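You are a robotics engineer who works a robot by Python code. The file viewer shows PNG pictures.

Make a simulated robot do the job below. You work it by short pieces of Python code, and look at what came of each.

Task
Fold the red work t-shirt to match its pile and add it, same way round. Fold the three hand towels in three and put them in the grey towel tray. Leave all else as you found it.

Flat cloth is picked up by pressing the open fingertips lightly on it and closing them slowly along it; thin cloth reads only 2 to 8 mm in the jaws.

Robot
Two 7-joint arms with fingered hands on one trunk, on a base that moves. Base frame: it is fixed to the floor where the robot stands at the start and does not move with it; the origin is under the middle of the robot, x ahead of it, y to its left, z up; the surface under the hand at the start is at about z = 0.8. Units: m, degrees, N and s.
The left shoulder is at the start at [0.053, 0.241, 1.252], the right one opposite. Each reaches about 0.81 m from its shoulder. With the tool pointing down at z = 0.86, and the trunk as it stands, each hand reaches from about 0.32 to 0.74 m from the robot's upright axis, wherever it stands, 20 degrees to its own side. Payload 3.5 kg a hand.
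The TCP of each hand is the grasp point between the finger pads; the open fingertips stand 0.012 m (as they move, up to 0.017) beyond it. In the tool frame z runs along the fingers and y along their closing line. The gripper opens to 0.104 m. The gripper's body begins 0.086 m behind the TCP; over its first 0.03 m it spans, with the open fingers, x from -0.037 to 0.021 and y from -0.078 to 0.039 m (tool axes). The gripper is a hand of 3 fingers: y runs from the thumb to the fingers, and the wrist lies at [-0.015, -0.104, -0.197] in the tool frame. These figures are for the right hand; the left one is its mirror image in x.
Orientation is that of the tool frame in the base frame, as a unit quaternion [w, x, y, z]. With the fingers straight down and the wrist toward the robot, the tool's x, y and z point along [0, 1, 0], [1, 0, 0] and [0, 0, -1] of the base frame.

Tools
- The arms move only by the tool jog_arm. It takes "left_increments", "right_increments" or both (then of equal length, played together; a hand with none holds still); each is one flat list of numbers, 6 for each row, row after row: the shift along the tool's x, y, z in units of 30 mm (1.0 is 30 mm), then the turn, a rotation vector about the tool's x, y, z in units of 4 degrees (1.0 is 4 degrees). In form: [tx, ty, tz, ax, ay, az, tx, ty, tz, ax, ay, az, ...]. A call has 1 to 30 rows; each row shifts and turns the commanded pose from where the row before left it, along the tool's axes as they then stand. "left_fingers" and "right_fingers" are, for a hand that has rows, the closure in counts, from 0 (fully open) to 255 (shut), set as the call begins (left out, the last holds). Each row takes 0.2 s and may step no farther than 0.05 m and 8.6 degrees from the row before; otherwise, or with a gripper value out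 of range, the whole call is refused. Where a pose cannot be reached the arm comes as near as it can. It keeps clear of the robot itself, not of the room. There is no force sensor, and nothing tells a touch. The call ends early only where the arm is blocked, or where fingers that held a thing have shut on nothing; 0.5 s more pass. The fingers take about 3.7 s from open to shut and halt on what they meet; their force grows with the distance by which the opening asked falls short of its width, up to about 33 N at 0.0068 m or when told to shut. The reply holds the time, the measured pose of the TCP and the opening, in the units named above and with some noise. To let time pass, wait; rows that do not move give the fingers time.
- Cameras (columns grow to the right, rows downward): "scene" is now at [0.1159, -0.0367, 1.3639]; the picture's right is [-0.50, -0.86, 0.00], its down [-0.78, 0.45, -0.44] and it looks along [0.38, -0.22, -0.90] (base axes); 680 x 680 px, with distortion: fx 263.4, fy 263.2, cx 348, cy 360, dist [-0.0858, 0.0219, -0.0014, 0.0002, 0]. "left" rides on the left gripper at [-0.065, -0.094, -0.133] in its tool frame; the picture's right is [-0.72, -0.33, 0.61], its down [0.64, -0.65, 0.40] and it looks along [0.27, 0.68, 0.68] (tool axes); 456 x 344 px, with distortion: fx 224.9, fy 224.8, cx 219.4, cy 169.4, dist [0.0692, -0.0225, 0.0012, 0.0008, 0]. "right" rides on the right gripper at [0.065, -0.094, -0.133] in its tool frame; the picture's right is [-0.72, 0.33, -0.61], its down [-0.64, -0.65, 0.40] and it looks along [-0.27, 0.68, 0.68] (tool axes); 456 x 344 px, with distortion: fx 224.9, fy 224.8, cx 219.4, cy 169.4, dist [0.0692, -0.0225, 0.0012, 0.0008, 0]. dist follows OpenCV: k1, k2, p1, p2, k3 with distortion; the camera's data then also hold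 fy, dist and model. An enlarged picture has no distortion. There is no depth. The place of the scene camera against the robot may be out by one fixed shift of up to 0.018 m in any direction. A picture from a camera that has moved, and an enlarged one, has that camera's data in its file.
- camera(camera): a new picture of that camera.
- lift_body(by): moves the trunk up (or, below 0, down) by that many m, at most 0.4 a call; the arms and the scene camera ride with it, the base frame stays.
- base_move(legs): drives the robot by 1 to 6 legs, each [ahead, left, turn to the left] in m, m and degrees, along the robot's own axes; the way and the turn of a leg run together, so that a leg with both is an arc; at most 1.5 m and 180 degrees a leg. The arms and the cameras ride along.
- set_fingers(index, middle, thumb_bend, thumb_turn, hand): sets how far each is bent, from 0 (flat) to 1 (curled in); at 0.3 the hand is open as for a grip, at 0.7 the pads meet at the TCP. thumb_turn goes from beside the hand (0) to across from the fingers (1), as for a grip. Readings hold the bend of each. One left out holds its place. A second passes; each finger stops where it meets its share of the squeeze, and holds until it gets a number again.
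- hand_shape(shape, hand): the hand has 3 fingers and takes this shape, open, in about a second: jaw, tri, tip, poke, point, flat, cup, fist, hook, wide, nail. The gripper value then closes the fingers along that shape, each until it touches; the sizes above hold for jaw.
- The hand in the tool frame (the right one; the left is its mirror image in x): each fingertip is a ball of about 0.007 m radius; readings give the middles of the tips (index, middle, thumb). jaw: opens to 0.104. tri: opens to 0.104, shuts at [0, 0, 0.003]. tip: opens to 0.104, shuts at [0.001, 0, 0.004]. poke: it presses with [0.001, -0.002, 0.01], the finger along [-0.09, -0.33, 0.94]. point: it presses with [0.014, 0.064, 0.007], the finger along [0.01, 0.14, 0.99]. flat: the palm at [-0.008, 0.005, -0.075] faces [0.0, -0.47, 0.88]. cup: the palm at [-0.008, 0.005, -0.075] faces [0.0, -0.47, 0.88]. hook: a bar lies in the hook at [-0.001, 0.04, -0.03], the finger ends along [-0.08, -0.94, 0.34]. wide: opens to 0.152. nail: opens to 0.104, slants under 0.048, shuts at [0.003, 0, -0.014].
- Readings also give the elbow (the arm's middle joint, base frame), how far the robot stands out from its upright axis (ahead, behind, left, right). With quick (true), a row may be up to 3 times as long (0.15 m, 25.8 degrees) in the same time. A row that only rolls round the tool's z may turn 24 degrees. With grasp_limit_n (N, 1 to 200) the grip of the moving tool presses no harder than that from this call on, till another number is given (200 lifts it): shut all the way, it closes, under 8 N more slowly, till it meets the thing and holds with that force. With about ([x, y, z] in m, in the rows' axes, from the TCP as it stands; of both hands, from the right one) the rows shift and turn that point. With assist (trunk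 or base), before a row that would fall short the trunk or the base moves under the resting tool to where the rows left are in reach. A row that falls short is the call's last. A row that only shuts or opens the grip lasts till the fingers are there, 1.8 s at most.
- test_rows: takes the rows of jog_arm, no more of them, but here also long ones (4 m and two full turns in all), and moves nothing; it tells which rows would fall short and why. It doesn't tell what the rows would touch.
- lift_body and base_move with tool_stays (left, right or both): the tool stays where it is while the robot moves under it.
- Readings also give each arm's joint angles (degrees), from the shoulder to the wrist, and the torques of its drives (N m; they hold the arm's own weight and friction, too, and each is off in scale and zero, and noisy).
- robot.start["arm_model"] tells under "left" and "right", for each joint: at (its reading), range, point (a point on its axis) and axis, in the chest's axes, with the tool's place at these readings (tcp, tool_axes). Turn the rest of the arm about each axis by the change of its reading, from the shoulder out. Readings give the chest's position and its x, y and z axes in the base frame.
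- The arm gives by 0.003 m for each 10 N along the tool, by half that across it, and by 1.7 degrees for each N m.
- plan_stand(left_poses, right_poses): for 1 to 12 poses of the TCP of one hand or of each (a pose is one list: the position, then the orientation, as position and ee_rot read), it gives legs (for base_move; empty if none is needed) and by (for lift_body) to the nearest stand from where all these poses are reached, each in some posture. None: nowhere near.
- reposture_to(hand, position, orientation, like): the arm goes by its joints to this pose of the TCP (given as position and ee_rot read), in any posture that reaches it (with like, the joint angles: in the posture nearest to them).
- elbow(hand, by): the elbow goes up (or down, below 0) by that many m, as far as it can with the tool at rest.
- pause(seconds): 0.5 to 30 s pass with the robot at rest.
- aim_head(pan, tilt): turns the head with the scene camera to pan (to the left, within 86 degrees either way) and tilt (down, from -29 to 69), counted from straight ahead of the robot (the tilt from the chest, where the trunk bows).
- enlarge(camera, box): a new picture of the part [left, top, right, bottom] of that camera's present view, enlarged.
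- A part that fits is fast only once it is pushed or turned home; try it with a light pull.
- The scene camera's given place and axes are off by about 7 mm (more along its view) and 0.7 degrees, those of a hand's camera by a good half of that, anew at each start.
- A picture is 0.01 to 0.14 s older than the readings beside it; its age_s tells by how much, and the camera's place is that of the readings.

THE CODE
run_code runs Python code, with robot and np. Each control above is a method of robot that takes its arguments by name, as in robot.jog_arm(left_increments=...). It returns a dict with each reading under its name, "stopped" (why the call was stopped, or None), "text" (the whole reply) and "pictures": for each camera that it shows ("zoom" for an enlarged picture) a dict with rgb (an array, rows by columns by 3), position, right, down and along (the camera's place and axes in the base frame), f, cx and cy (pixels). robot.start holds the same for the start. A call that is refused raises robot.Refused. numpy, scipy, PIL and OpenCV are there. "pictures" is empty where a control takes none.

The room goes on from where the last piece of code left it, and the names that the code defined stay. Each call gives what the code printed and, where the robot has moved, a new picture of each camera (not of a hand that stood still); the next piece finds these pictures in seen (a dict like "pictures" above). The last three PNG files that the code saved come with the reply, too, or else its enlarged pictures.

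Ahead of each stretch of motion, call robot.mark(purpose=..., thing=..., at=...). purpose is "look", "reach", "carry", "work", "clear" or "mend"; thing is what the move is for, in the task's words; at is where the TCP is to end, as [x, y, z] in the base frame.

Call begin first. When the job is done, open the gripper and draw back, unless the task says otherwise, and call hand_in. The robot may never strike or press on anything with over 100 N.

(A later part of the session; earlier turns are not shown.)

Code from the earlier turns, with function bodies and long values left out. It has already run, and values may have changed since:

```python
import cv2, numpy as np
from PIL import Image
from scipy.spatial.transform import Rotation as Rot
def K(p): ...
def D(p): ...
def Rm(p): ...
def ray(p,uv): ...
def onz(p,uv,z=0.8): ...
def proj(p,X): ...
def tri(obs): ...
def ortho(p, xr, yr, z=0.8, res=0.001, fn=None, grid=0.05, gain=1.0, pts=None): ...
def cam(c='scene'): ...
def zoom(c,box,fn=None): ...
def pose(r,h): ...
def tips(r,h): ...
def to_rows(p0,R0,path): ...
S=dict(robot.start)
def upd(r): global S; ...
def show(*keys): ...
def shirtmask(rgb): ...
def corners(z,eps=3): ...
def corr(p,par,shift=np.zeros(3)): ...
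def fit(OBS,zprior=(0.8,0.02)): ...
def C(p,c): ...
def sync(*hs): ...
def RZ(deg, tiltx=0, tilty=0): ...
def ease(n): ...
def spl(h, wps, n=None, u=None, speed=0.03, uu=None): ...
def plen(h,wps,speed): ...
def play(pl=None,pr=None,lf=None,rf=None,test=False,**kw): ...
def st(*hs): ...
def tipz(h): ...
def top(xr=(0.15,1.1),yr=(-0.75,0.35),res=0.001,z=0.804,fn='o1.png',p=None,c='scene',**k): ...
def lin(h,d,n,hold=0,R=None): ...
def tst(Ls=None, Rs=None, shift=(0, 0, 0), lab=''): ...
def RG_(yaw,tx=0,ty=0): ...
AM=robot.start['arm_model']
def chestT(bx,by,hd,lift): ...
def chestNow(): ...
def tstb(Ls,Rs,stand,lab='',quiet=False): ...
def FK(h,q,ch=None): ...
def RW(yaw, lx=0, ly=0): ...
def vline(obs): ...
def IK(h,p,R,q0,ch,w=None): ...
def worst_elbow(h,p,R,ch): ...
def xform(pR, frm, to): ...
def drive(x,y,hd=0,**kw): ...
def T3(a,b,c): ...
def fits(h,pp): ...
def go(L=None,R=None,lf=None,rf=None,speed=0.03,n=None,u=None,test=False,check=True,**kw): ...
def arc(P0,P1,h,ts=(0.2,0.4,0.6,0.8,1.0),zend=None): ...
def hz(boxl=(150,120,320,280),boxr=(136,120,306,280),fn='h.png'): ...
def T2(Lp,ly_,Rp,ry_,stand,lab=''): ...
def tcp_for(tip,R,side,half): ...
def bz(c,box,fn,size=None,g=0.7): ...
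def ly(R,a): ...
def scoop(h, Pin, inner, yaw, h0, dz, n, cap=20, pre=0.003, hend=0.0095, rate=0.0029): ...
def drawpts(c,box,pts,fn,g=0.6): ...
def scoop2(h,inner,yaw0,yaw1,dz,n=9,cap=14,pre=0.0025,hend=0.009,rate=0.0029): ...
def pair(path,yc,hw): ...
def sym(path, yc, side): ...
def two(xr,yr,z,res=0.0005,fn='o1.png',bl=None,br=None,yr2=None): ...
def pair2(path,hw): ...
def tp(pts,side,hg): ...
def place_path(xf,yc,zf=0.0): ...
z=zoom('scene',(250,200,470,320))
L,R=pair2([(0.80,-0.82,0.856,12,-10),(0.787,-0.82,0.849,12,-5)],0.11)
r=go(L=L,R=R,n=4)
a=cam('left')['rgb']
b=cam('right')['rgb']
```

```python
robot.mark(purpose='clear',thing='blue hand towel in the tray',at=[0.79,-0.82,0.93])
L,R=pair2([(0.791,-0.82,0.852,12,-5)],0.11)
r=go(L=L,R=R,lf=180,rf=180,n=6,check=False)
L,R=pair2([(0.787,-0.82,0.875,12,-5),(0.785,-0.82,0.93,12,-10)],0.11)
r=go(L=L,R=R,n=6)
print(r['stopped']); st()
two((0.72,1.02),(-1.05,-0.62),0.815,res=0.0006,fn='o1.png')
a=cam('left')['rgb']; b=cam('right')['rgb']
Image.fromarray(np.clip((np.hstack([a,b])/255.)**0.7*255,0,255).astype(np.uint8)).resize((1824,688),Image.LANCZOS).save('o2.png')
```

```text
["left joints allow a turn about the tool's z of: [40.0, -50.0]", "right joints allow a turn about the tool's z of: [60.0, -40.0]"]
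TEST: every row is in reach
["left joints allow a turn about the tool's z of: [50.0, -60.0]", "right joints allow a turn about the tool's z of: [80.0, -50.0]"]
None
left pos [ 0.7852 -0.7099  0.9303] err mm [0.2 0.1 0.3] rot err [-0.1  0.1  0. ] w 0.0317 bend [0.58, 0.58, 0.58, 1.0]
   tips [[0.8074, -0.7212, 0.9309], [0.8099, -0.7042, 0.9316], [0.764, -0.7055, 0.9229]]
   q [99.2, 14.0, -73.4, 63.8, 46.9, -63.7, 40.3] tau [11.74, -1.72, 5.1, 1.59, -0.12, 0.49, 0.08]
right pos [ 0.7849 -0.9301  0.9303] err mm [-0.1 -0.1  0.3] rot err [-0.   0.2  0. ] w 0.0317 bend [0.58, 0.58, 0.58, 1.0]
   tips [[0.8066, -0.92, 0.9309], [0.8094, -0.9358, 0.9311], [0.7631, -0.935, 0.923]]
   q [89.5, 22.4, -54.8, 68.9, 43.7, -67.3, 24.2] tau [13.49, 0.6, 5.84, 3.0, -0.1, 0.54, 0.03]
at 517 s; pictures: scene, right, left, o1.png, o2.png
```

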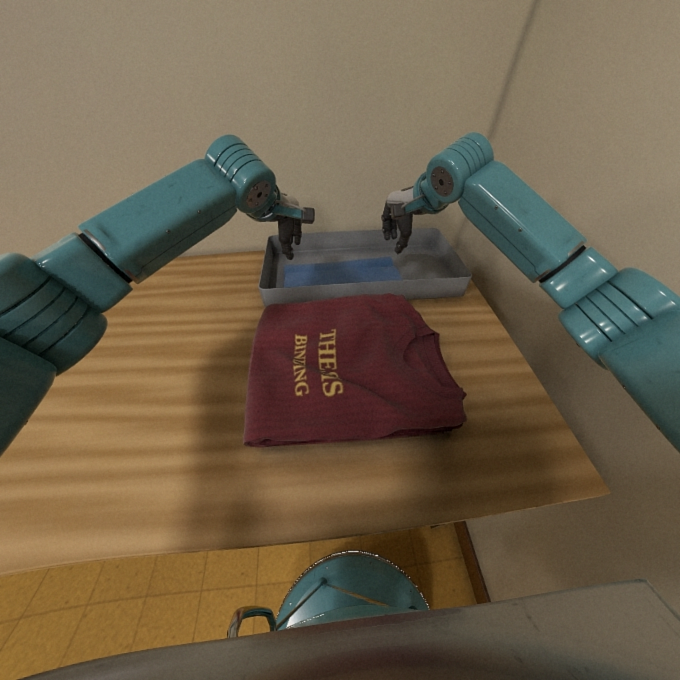

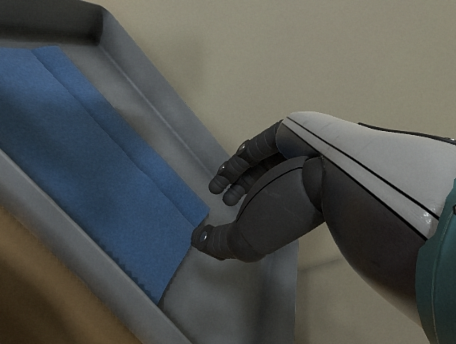

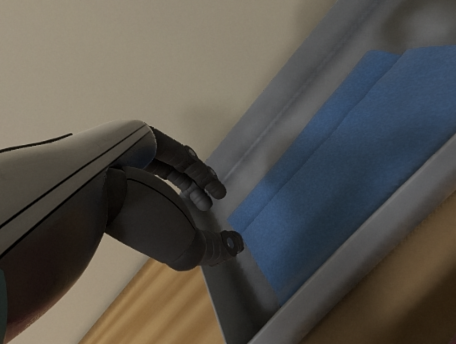

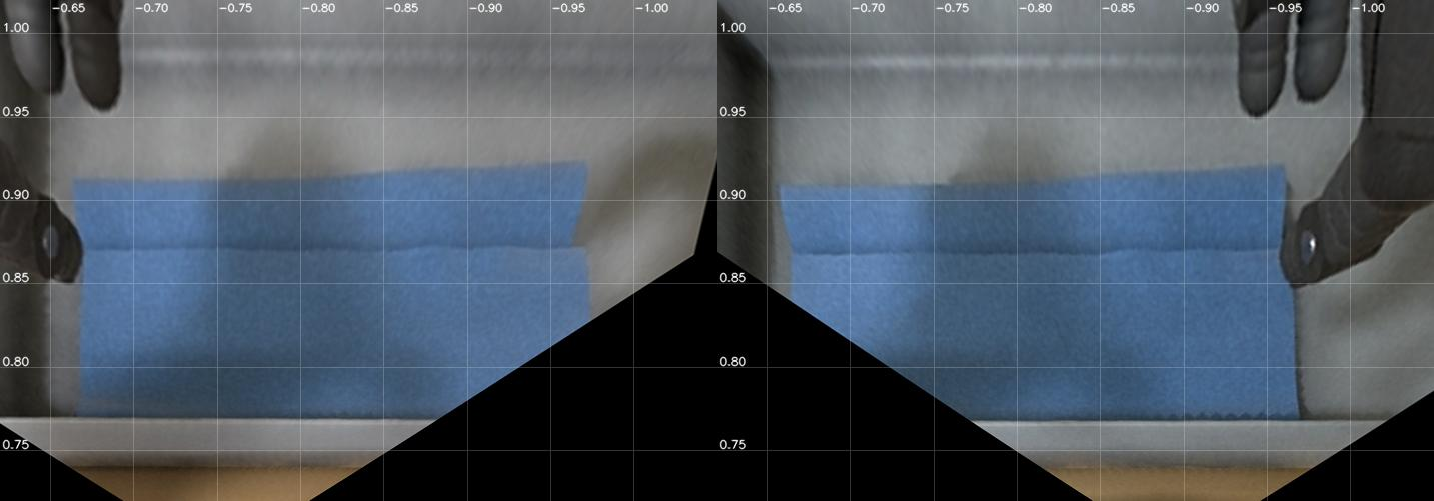

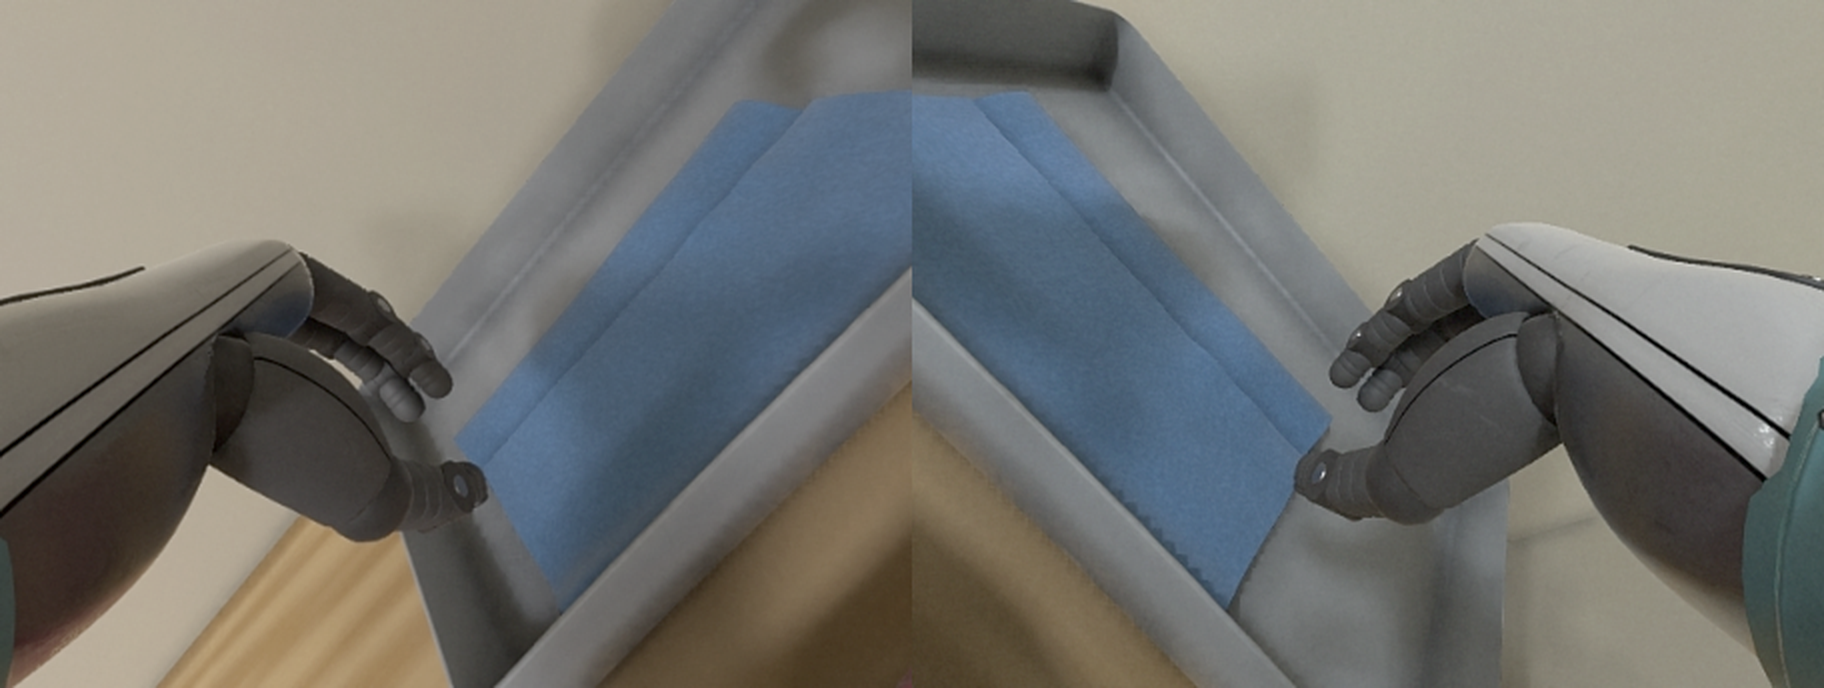

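```python
def ikbest(h,p,R,ch,seeds=None):
    rg=np.array(AM[h]['range']); best=None
    seeds=seeds or [S[h+'_joint angles'],AM[h]['at'],[60,30,-50,80,30,-70,30]]
    for q0 in seeds:
        q,e=IK(h,np.array(p),R,np.array(q0,float),ch)
        mg=np.min(np.minimum(q-rg[:,0],rg[:,1]-q))
        c=(e>1.5,-mg if e<=1.5 else e)
        if best is None or c<best[0]: best=(c,q,e,mg)
    return best[1],best[2],best[3]
for lift in (0,-0.08,-0.175):
  for hd in (20,35,50):
    for by in (0.15,0.3):
        ch=chestT(0.03,by,hd,lift)
        ql,el,ml=ikbest('left',(0.505,0.49,0.813),RG_(72),ch)
        qr,er,mr=ikbest('right',(0.695,0.52,0.813),RG_(100),ch)
        print(lift,hd,by,'L',np.round(ql).astype(int),round(el,1),round(ml),'| R',np.round(qr).astype(int),round(er,1),round(mr))
```

```text
0 20 0.15 L [ 61  13 -82  66  23 -89 111] 0.0 26 | R [ 70 -16 -53  11  80 -41 -73] 165.3 7
0 20 0.3 L [ 60  -8 -87  55  23 -96 119] 0.0 15 | R [ 69  -7 -37  11  71 -53 -83] 93.9 9
0 35 0.15 L [ 65 -15 -88  31  26 -73 100] 0.0 8 | R [ 70  -2 -43  11  77 -45 -74] 112.7 9
0 35 0.3 L [ 60 -23 -90  42  20 -86 112] 24.5 0 | R [ 67   8 -21  11  63 -58 -85] 44.4 9
0 50 0.15 L [ 63 -23 -90  34  22 -68  96] 48.8 0 | R [ 67  12 -20  11  63 -51 -77] 63.0 9
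0 50 0.3 L [ 55 -23 -90  55  12 -82 106] 82.6 0 | R [ 62  22   0  12  53 -65 -89] 1.2 10
-0.08 20 0.15 L [  69   20  -78   85   26 -104  111] 0.0 11 | R [ 80 -17 -44  11  72 -49 -69] 126.1 6
-0.08 20 0.3 L [  68   -2  -81   76   24 -113  120] 0.0 2 | R [ 79  -8 -27  11  61 -62 -79] 54.0 9
-0.08 35 0.15 L [ 74  -4 -84  62  26 -94 103] 0.0 19 | R [ 79  -3 -31  11  65 -54 -70] 72.0 9
-0.08 35 0.3 L [  73  -23  -90   53   29 -100  113] 3.0 0 | R [ 78   9 -23  11  64 -68 -80] 3.8 9
-0.08 50 0.15 L [ 76 -23 -90  44  29 -81  96] 21.7 0 | R [ 78  13  -9  11  51 -62 -73] 22.3 9
-0.08 50 0.3 L [ 68 -23 -90  66  21 -94 108] 70.6 0 | R [ 54  43 -33  58  84 -67 -58] 0.0 48
-0.175 20 0.15 L [  87   25  -81  100   41 -115  117] 0.0 0 | R [ 92 -19 -35  11  63 -59 -63] 90.1 4
-0.175 20 0.3 L [  97    1  -95   90   58 -115  138] 0.0 0 | R [ 92  -9 -14  11  49 -74 -73] 17.6 9
-0.175 35 0.15 L [  85    0  -78   79   31 -110  103] 0.0 5 | R [ 92  -4 -18  11  51 -66 -65] 34.7 9
-0.175 35 0.3 L [  86  -21  -84   69   36 -115  116] 0.0 0 | R [ 77  25 -41  55  78 -77 -51] 0.0 38
-0.175 50 0.15 L [ 93 -23 -90  54  41 -93  99] 3.5 0 | R [ 80  23 -30  40  67 -75 -52] 0.0 38
-0.175 50 0.3 L [  89  -23  -90   76   40 -103  114] 68.8 0 | R [ 61  54 -33  77  87 -74 -43] 0.0 41
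at 517 s; pictures: none, as the robot has not moved
```

```python
best=[]
for bx in (0.02,):
  for lift in (-0.175,):
    for hd in (30,35,40,45):
      for by in (0.18,0.22,0.26,0.3):
        ch=chestT(bx,by,hd,lift)
        ql,el,ml=ikbest('left',(0.505,0.49,0.813),RG_(65),ch)
        qr,er,mr=ikbest('right',(0.695,0.52,0.813),RG_(100),ch)
        print(lift,hd,by,'L',np.round(ql).astype(int),round(el,1),round(ml),'| R',np.round(qr).astype(int),round(er,1),round(mr))
```

```text
-0.175 30 0.18 L [  84    5  -77   87   31 -111  102] 0.0 4 | R [ 92  -6 -22  11  54 -66 -66] 43.4 9
-0.175 30 0.22 L [  83    0  -78   85   30 -114  105] 0.0 1 | R [ 92  -4 -14  11  48 -71 -69] 23.9 9
-0.175 30 0.26 L [  84   -6  -80   82   32 -115  109] 0.0 0 | R [ 93   0 -26  11  62 -73 -71] 6.0 9
-0.175 30 0.3 L [  86  -12  -83   78   35 -115  113] 0.0 0 | R [ 83  10 -31  35  67 -80 -62] 0.0 33
-0.175 35 0.18 L [  85   -2  -79   79   31 -107  100] 0.0 8 | R [ 92  -1 -14  11  49 -69 -67] 25.7 9
-0.175 35 0.22 L [  85   -8  -80   78   31 -110  103] 0.0 5 | R [ 92   2  -9  11  45 -73 -70] 6.7 9
-0.175 35 0.26 L [  84  -13  -81   75   30 -111  105] 0.0 4 | R [ 83  13 -31  36  67 -78 -59] 0.0 34
-0.175 35 0.3 L [  84  -20  -82   70   30 -112  108] 0.0 3 | R [ 79  24 -40  50  78 -78 -54] 0.0 37
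-0.175 40 0.18 L [  87  -10  -81   71   31 -103   98] 0.0 12 | R [ 92   4 -10  11  46 -72 -68] 8.7 9
-0.175 40 0.22 L [  86  -15  -82   70   31 -105  100] 0.0 8 | R [ 81  11 -14  35  51 -81 -61] 0.0 33
-0.175 40 0.26 L [  86  -21  -83   67   31 -107  103] 0.0 2 | R [ 78  26 -39  50  77 -76 -52] 0.0 39
-0.175 40 0.3 L [  91  -23  -90   68   41 -105  111] 13.0 0 | R [ 74  34 -39  60  80 -78 -50] 0.0 37
-0.175 45 0.18 L [ 88 -18 -83  63  32 -98  95] 0.0 5 | R [ 82  13 -13  31  50 -79 -60] 0.0 29
-0.175 45 0.22 L [  87  -23  -83   61   32 -100   97] 0.0 0 | R [ 78  29 -39  49  77 -75 -51] 0.0 40
-0.175 45 0.26 L [  91  -23  -90   67   40 -100  106] 17.5 0 | R [ 73  36 -38  60  80 -76 -48] 0.0 39
-0.175 45 0.3 L [  90  -23  -90   72   40 -102  110] 38.7 0 | R [ 69  43 -36  68  83 -77 -47] 0.0 38
at 517 s; pictures: none, as the robot has not moved
```

```python
def legs_to(pts):
    bx,by,bh=S['robot x, y, heading']; out=[]
    for x,y,hd in pts:
        th=hd-bh
        d=Rot.from_euler('z',-bh-th/2,degrees=True).apply([x-bx,y-by,0])/np.sinc(np.radians(th)/2/np.pi)
        out.append([float(d[0]),float(d[1]),float(th)]); bx,by,bh=x,y,hd
    return out
def drive2(pts,**kw):
    r=upd(robot.base_move(legs=legs_to(pts),**kw)); sync(); print('stand',S['robot x, y, heading']); return r
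robot.mark(purpose='clear',thing='blue hand towel in the tray',at=[0.78,-0.81,0.99])
L,R=pair2([(0.785,-0.81,0.99,12,-20)],0.11)
print(worst_elbow('right',*R[0],chestNow()))
r=go(L=L,R=R,lf=140,rf=140,n=5)
robot.mark(purpose='reach',thing='green hand towel',at=[0.64,0.66,0.99])
r=drive2([(-0.005,0.03,0),(0.015,0.235,39)])
bz('scene',None,'o1.png')
```

```text
(np.float64(-1.1396478931824814), array([ 0.6212, -0.9574,  1.1371]))
TEST: every row is in reach
["left joints allow a turn about the tool's z of: [70.0, -70.0]", "right joints allow a turn about the tool's z of: [90.0, -70.0]"]
stand [0.0278, 0.2308, 38.0]
at 525 s; pictures: scene, right, left, o1.png
```

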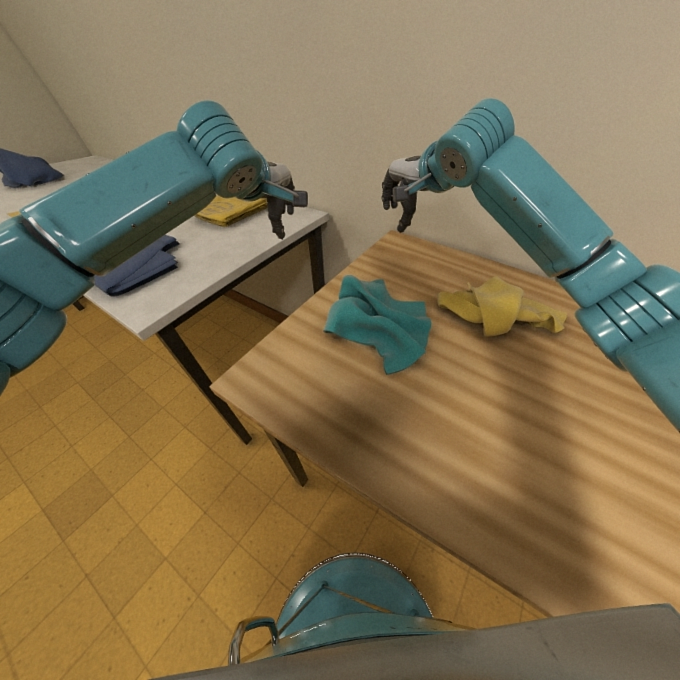

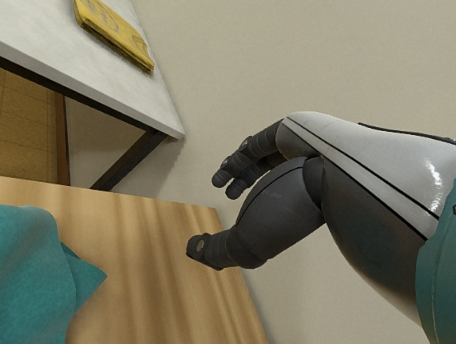

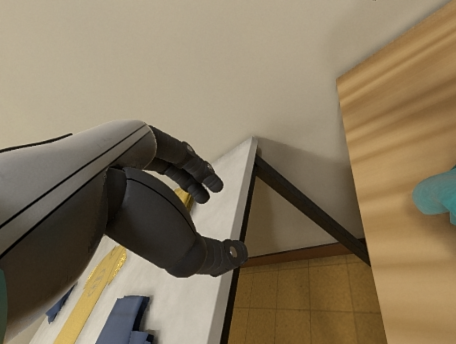

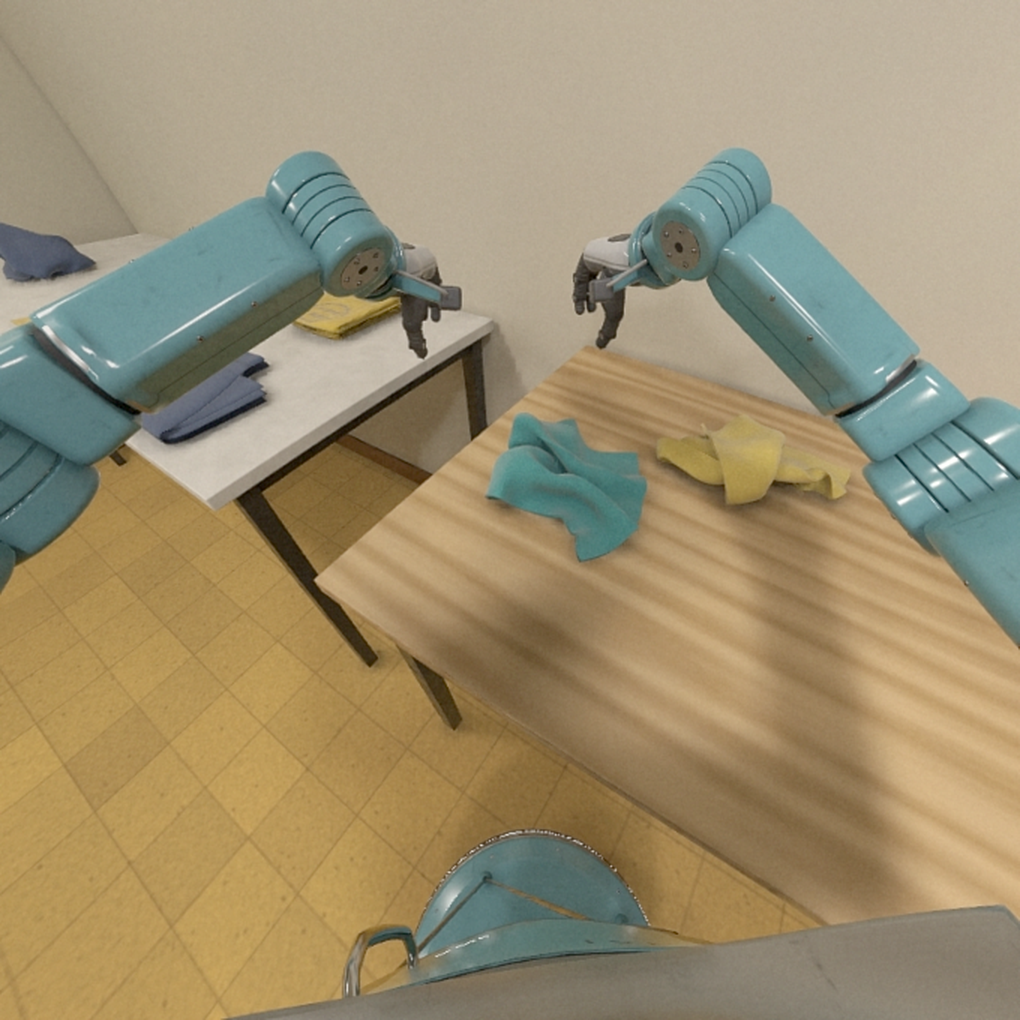

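```python
zg=bz('scene',(315,260,440,385),'o1.png')
zy=bz('scene',(430,240,575,385),'o2.png')
ZG0=zg; ZY0=zy
top((0.42,0.8),(0.38,0.74),0.0004,0.804,'o3.png',zg,'scene')
```

```text
at 525 s; pictures: o1.png, o2.png, o3.png
```

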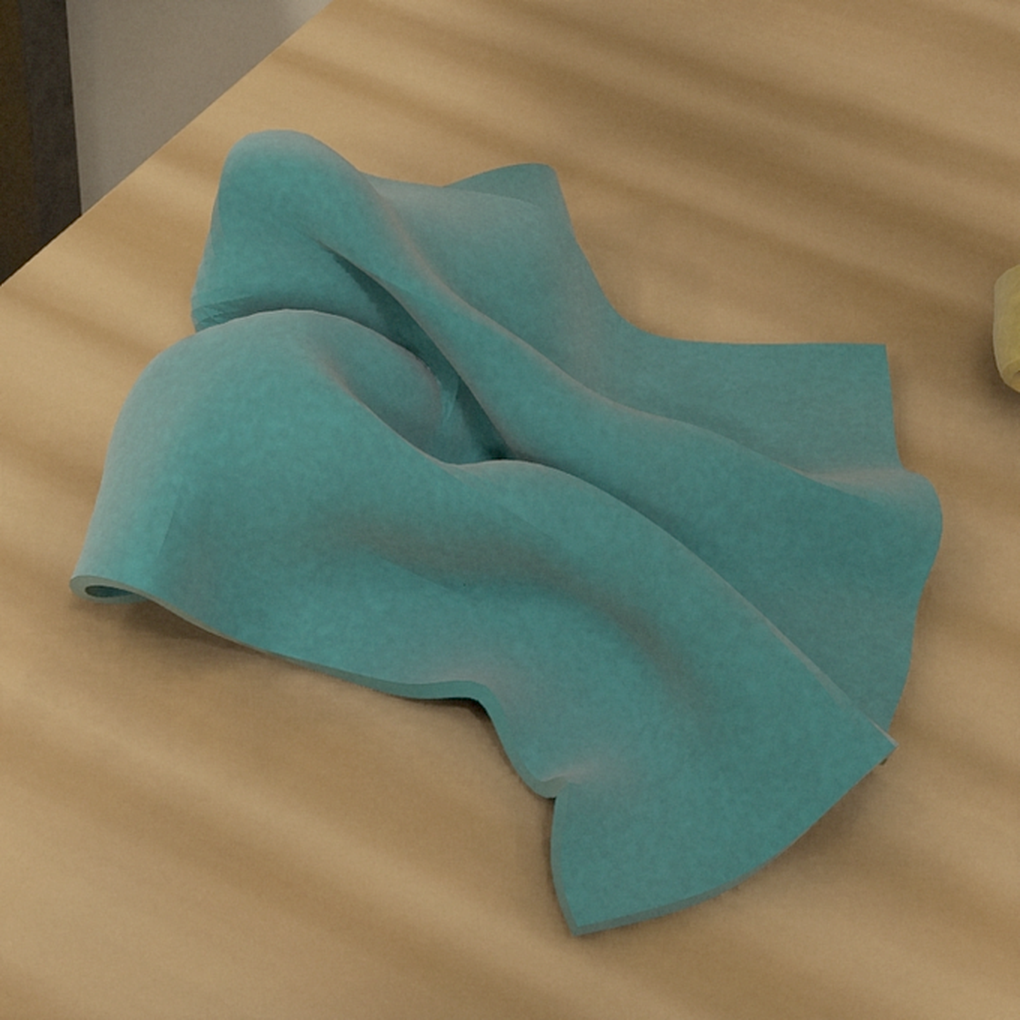

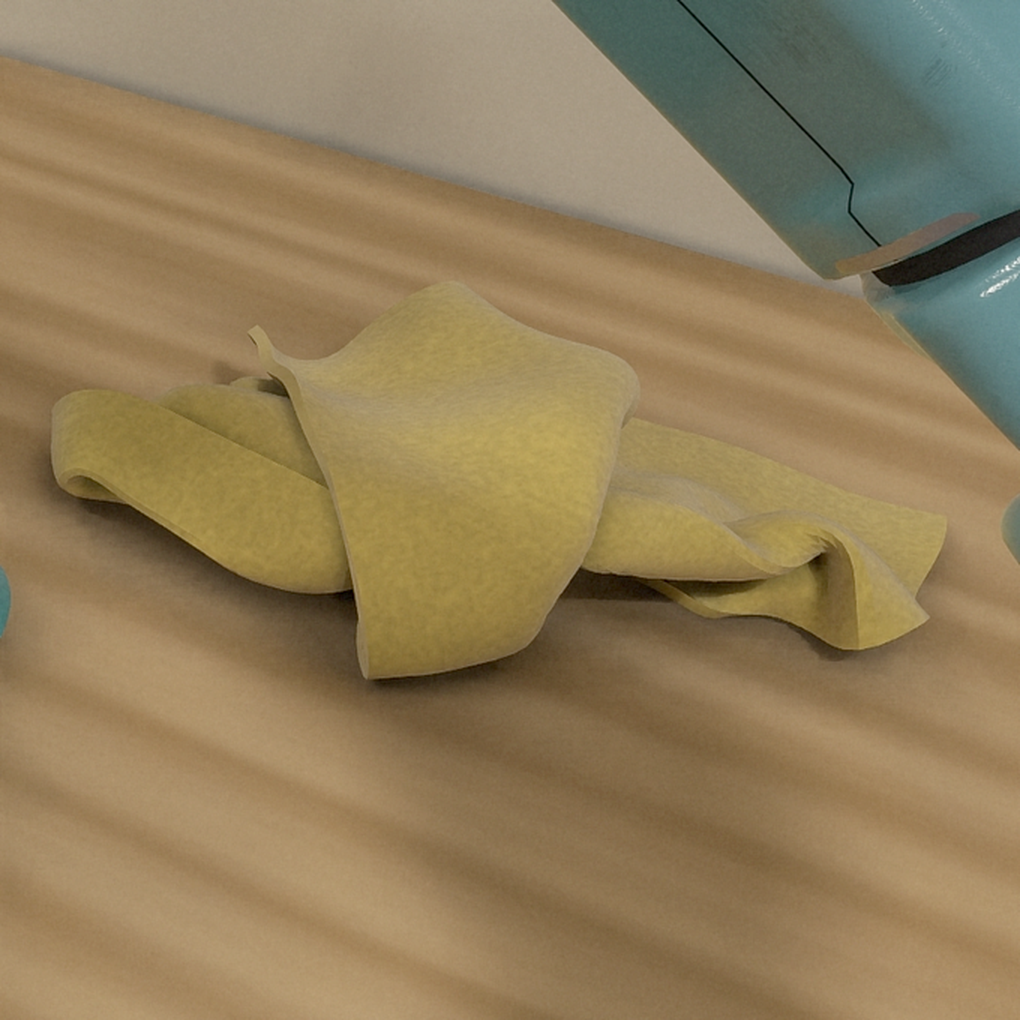

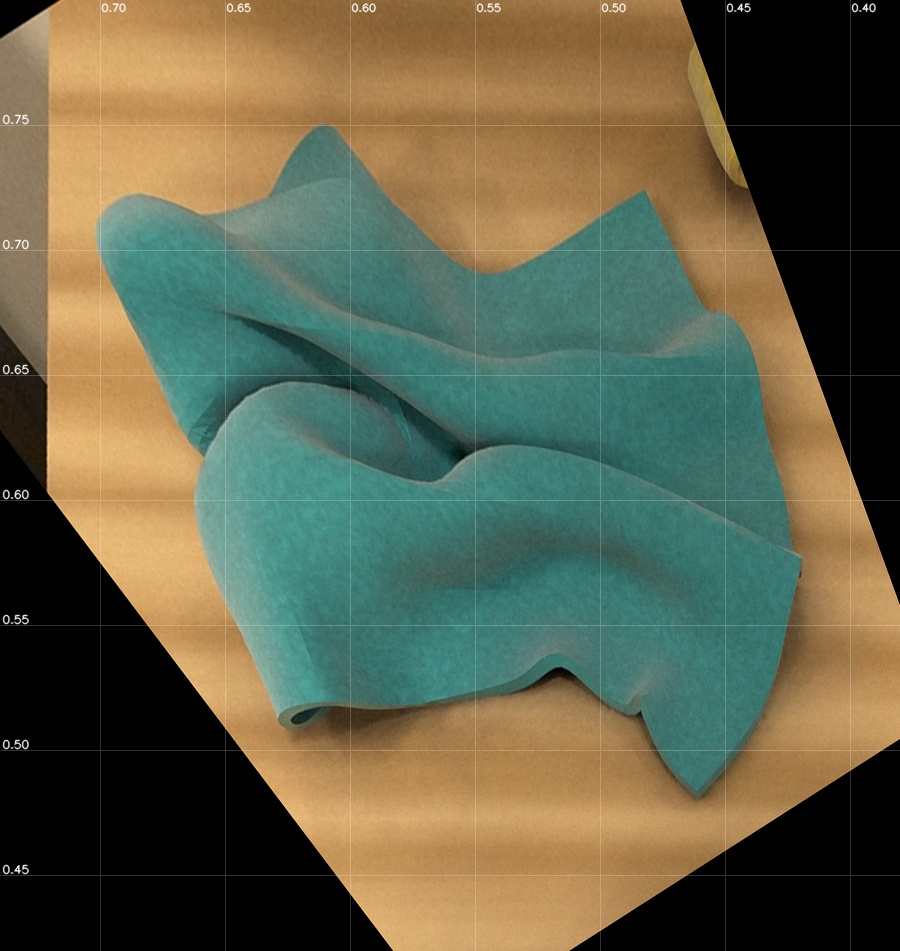

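```python
t=tips(S,'left'); span=np.linalg.norm((t[0]+t[1])/2-t[2]); print('span',span)
def dirv(a): return np.array([np.cos(np.radians(a)),np.sin(np.radians(a)),0])
yl,yr_=35,113
gl=np.array([0.502,0.451,0])+dirv(yl)*span/2; gr=np.array([0.700,0.479,0])+dirv(yr_)*span/2
print(gl,gr)
L=[((0.53,0.53,0.94),RG_(30)),(gl+[0,0,0.856],RG_(yl))]
R=[((0.70,0.52,0.94),RG_(88)),(gr+[0,0,0.856],RG_(yr_))]
ok=go(L=L+[(gl+[0,0,0.8128],RG_(yl))],R=R+[(gr+[0,0,0.8128],RG_(yr_))],test=True)
print(ok)
```

```text
span 0.06150012195109865
[0.5272 0.4686 0.    ] [0.688  0.5073 0.    ]
TEST: every row is in reach
True
at 525 s; pictures: scene
```

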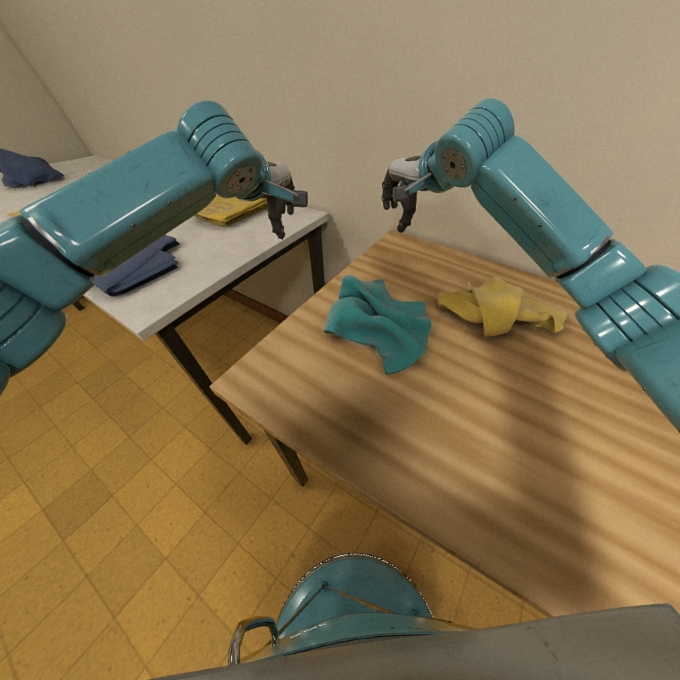

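```python
robot.mark(purpose='reach',thing='green hand towel, corners of its short edge',at=[0.527,0.469,0.813])
r=go(L=L,R=R,speed=0.028)
st()
def showtips(c,h,box,fn,zs=0.8045):
    z=zoom(c,box); p=C(z,c); t=tips(S,h); pts=np.c_[t[:,:2],np.full(3,zs)]
    uv=proj(p,pts); im=np.clip((z['rgb']/255.)**0.8*255,0,255).astype(np.uint8).copy()
    for u in uv: cv2.circle(im,(int(round(u[0])),int(round(u[1]))),4,(255,0,0),1)
    for u in proj(p,t): cv2.circle(im,(int(round(u[0])),int(round(u[1]))),2,(255,255,0),1)
    return im
def both_tips(bl=(130,110,400,340),br=(56,110,326,340),fn='o1.png',zs=0.8045):
    a=showtips('left','left',bl,None,zs); b=showtips('right','right',br,None,zs)
    im=Image.fromarray(np.hstack([a,b])); im.resize((int(im.width*1.9),int(im.height*1.9)),Image.LANCZOS).save(fn)
both_tips()
```

```text
TEST: every row is in reach
["left joints allow a turn about the tool's z of: [120.0, -40.0]", "right joints allow a turn about the tool's z of: [140.0, 0.0]"]
left pos [0.528  0.4686 0.8558] err mm [ 0.8 -0.  -0.2] rot err [-0.1  0.1  0.2] w 0.0459 bend [0.52, 0.52, 0.54, 1.0]
   tips [[0.5562, 0.4806, 0.8528], [0.5466, 0.4948, 0.8543], [0.5024, 0.4507, 0.8514]]
   q [98.8, -6.5, -88.3, 83.6, 45.4, -89.4, 86.3] tau [9.47, -1.36, 5.54, 1.41, -0.41, 0.12, 0.07]
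right pos [0.6881 0.5075 0.8562] err mm [0.1 0.2 0.2] rot err [-0.1 -0.2 -0.2] w 0.0459 bend [0.52, 0.52, 0.54, 1.0]
   tips [[0.6709, 0.5335, 0.8528], [0.6864, 0.5405, 0.8526], [0.7005, 0.4792, 0.8526]]
   q [91.3, 17.9, -47.1, 33.3, 85.9, -83.3, -67.1] tau [14.1, 0.1, 2.74, 3.43, 0.41, 0.07, 0.07]
at 528 s; pictures: scene, right, left, o1.png
```

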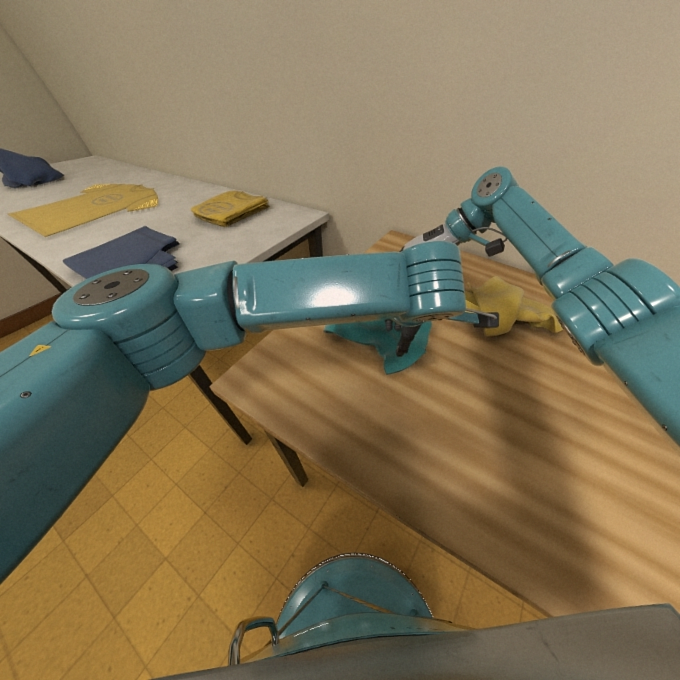

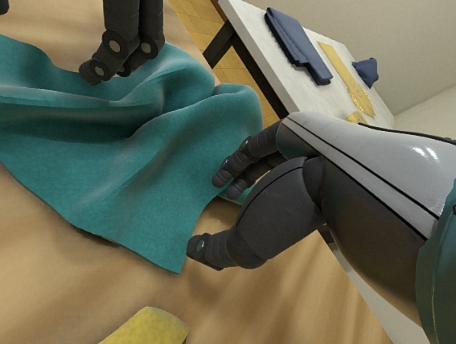

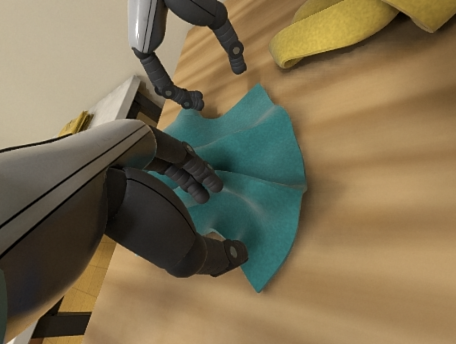

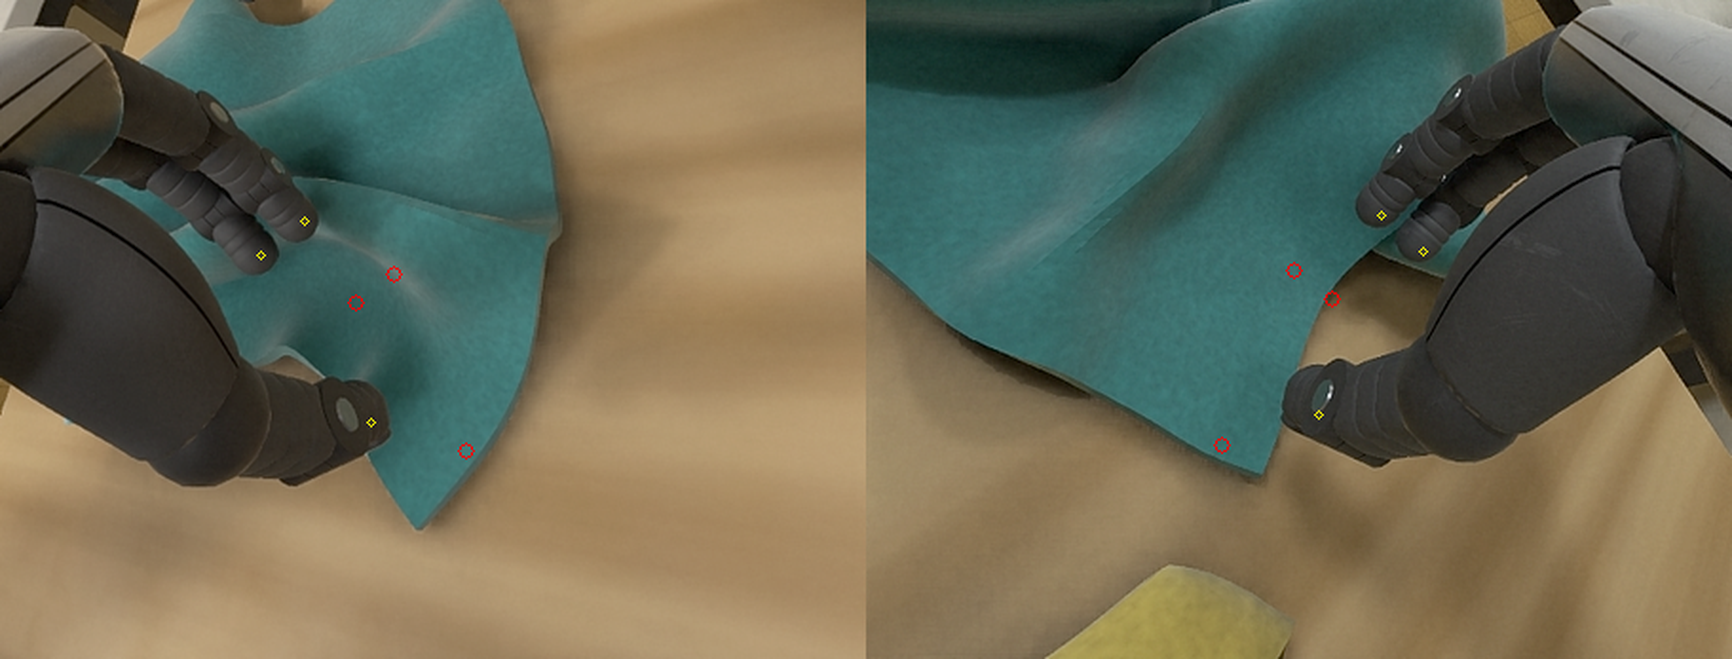

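```python
pts=np.r_[tips(S,'left'),tips(S,'right')]
a=ortho(C(cam('left'),'left'),(0.46,0.76),(0.40,0.58),z=0.8045,res=0.0004,gain=1.3,pts=pts)
b=ortho(C(cam('right'),'right'),(0.46,0.76),(0.40,0.58),z=0.8045,res=0.0004,gain=1.3,pts=pts)
Image.fromarray(np.hstack([a,b])).save('o1.png')
```

```text
at 528 s; pictures: o1.png
```

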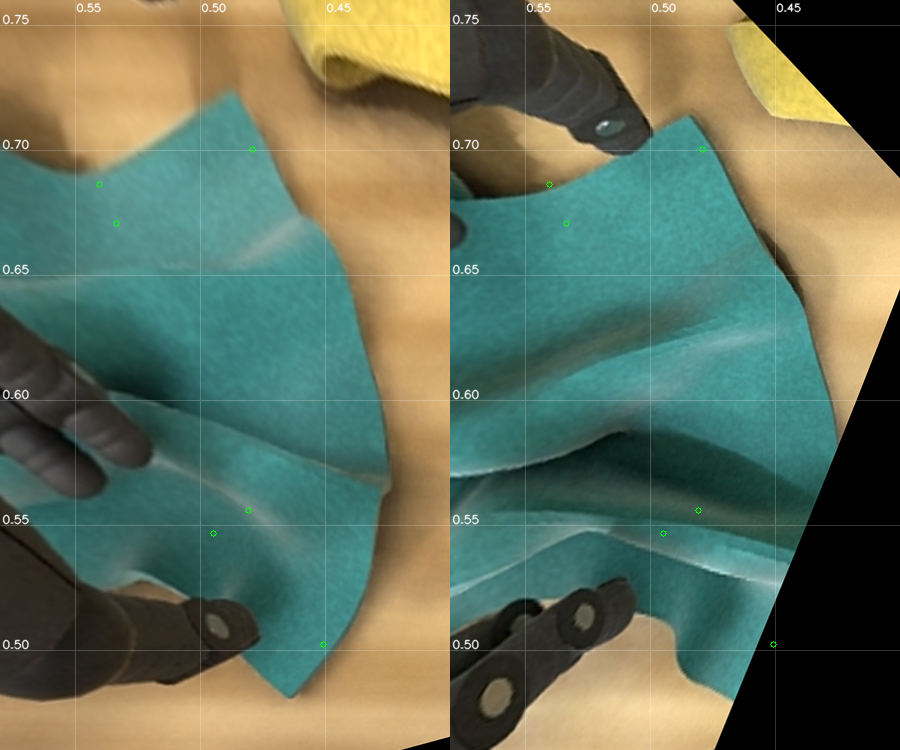

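```python
gl2=gl+dirv(yl)*0.002; gr2=gr+np.array([-0.011,0.0035,0]); yr_=115
L=[(gl2+[0,0,0.83],RG_(yl)),(gl2+[0,0,0.8128],RG_(yl))]
R=[(gr2+[0,0,0.83],RG_(yr_)),(gr2+[0,0,0.8128],RG_(yr_))]
r=go(L=L,R=R,n=6)
st()
hz((150,120,320,290),(136,120,306,290),'o1.png')
```

```text
TEST: every row is in reach
["left joints allow a turn about the tool's z of: [120.0, -40.0]", "right joints allow a turn about the tool's z of: [140.0, 0.0]"]
left pos [0.5286 0.4696 0.8155] err mm [-0.2 -0.2  2.7] rot err [-0.2  0.1  0.2] w 0.0461 bend [0.52, 0.52, 0.54, 1.0]
   tips [[0.5568, 0.4816, 0.8126], [0.5472, 0.4958, 0.814], [0.503, 0.4517, 0.811]]
   q [94.4, -6.6, -91.3, 82.0, 41.4, -86.2, 87.4] tau [8.08, -2.82, 4.43, 0.86, -0.1, 0.09, 0.04]
right pos [0.6761 0.511  0.8152] err mm [-0.9  0.2  2.4] rot err [-0.1  0.1  0. ] w 0.0463 bend [0.52, 0.52, 0.54, 1.0]
   tips [[0.6581, 0.5365, 0.8118], [0.6733, 0.5439, 0.8115], [0.6893, 0.4819, 0.811]]
   q [87.2, 16.7, -46.8, 33.0, 85.3, -80.9, -70.2] tau [11.83, 0.0, 1.84, 2.6, 0.21, 0.06, -0.07]
at 529 s; pictures: scene, right, left, o1.png
```

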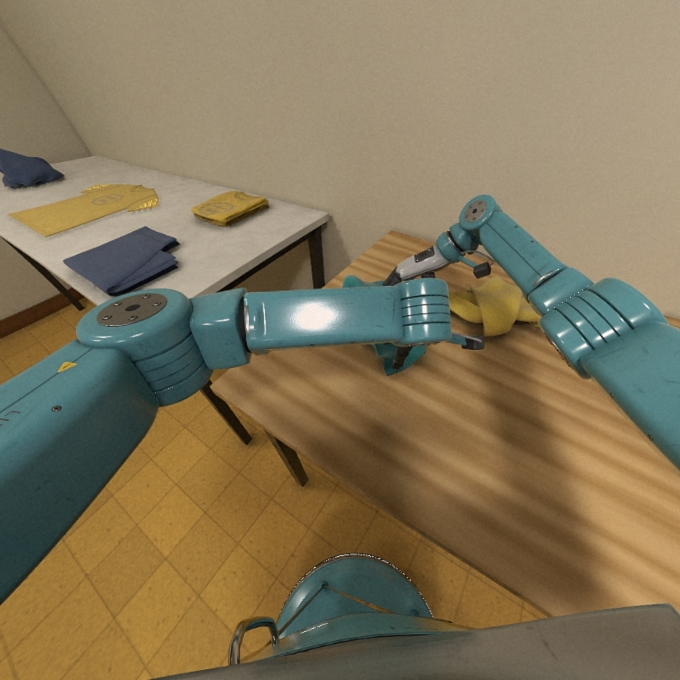

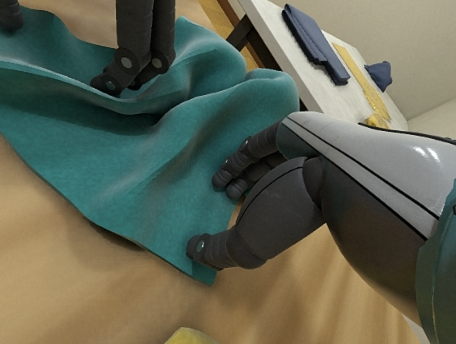

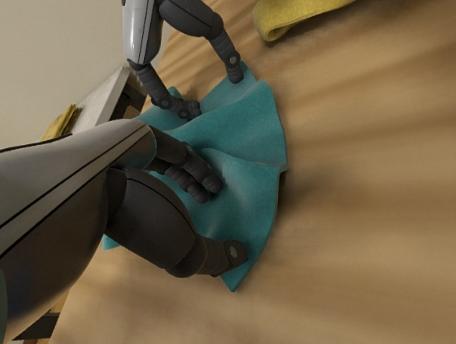

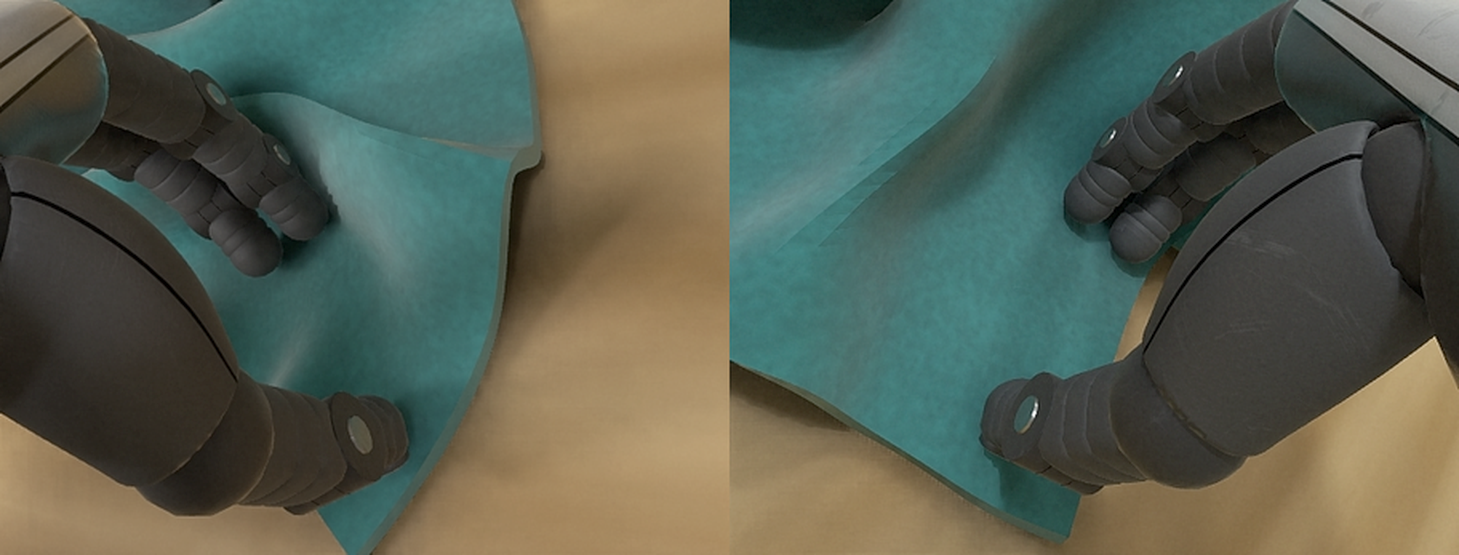

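```python
robot.mark(purpose='reach',thing='green hand towel, pinch the corners',at=[0.54,0.478,0.813])
r=play(lin('left',dirv(yl)*0.014,8,2),lin('right',dirv(yr_)*0.014,8,2),255,255)
print(S['left_grip_width'],S['right_grip_width'],S['left_bend'],S['right_bend'])
hz((150,120,320,290),(136,120,306,290),'o1.png')
robot.mark(purpose='carry',thing='green hand towel, lift to shake it out',at=[0.53,0.47,0.865])
r=play(lin('left',[-0.008,-0.004,0.05],4),lin('right',[0,-0.01,0.05],4))
st()
hz((150,120,340,330),(116,120,306,330),'o2.png')
```

```text
["left joints allow a turn about the tool's z of: [110.0, -30.0]", "right joints allow a turn about the tool's z of: [120.0, 0.0]"]
0.0 0.0 [0.68, 0.7, 0.7, 1.0] [0.7, 0.71, 0.7, 1.0]
["left joints allow a turn about the tool's z of: [120.0, -40.0]", "right joints allow a turn about the tool's z of: [140.0, 0.0]"]
left pos [0.532  0.4738 0.8639] err mm [-0.3 -0.   1.1] rot err [-0.1  0.1  0.2] w 0.0 bend [0.68, 0.71, 0.7, 1.0]
   tips [[0.5402, 0.4698, 0.8593], [0.529, 0.4853, 0.8599], [0.5237, 0.4677, 0.8599]]
   q [99.0, -6.3, -87.2, 82.5, 45.7, -89.3, 84.6] tau [9.58, -1.59, 5.46, 0.69, -0.42, 0.13, 0.1]
right pos [0.6711 0.5133 0.8636] err mm [ 0.  -0.2  0.8] rot err [0.1 0.1 0. ] w 0.0 bend [0.7, 0.71, 0.7, 1.0]
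   tips [[0.6642, 0.5135, 0.8595], [0.6784, 0.5215, 0.8594], [0.677, 0.5053, 0.8605]]
   q [89.7, 18.3, -45.8, 39.2, 84.6, -84.9, -63.8] tau [13.7, 0.04, 3.11, 2.98, 0.45, 0.22, -0.03]
at 533 s; pictures: scene, right, left, o1.png, o2.png
```

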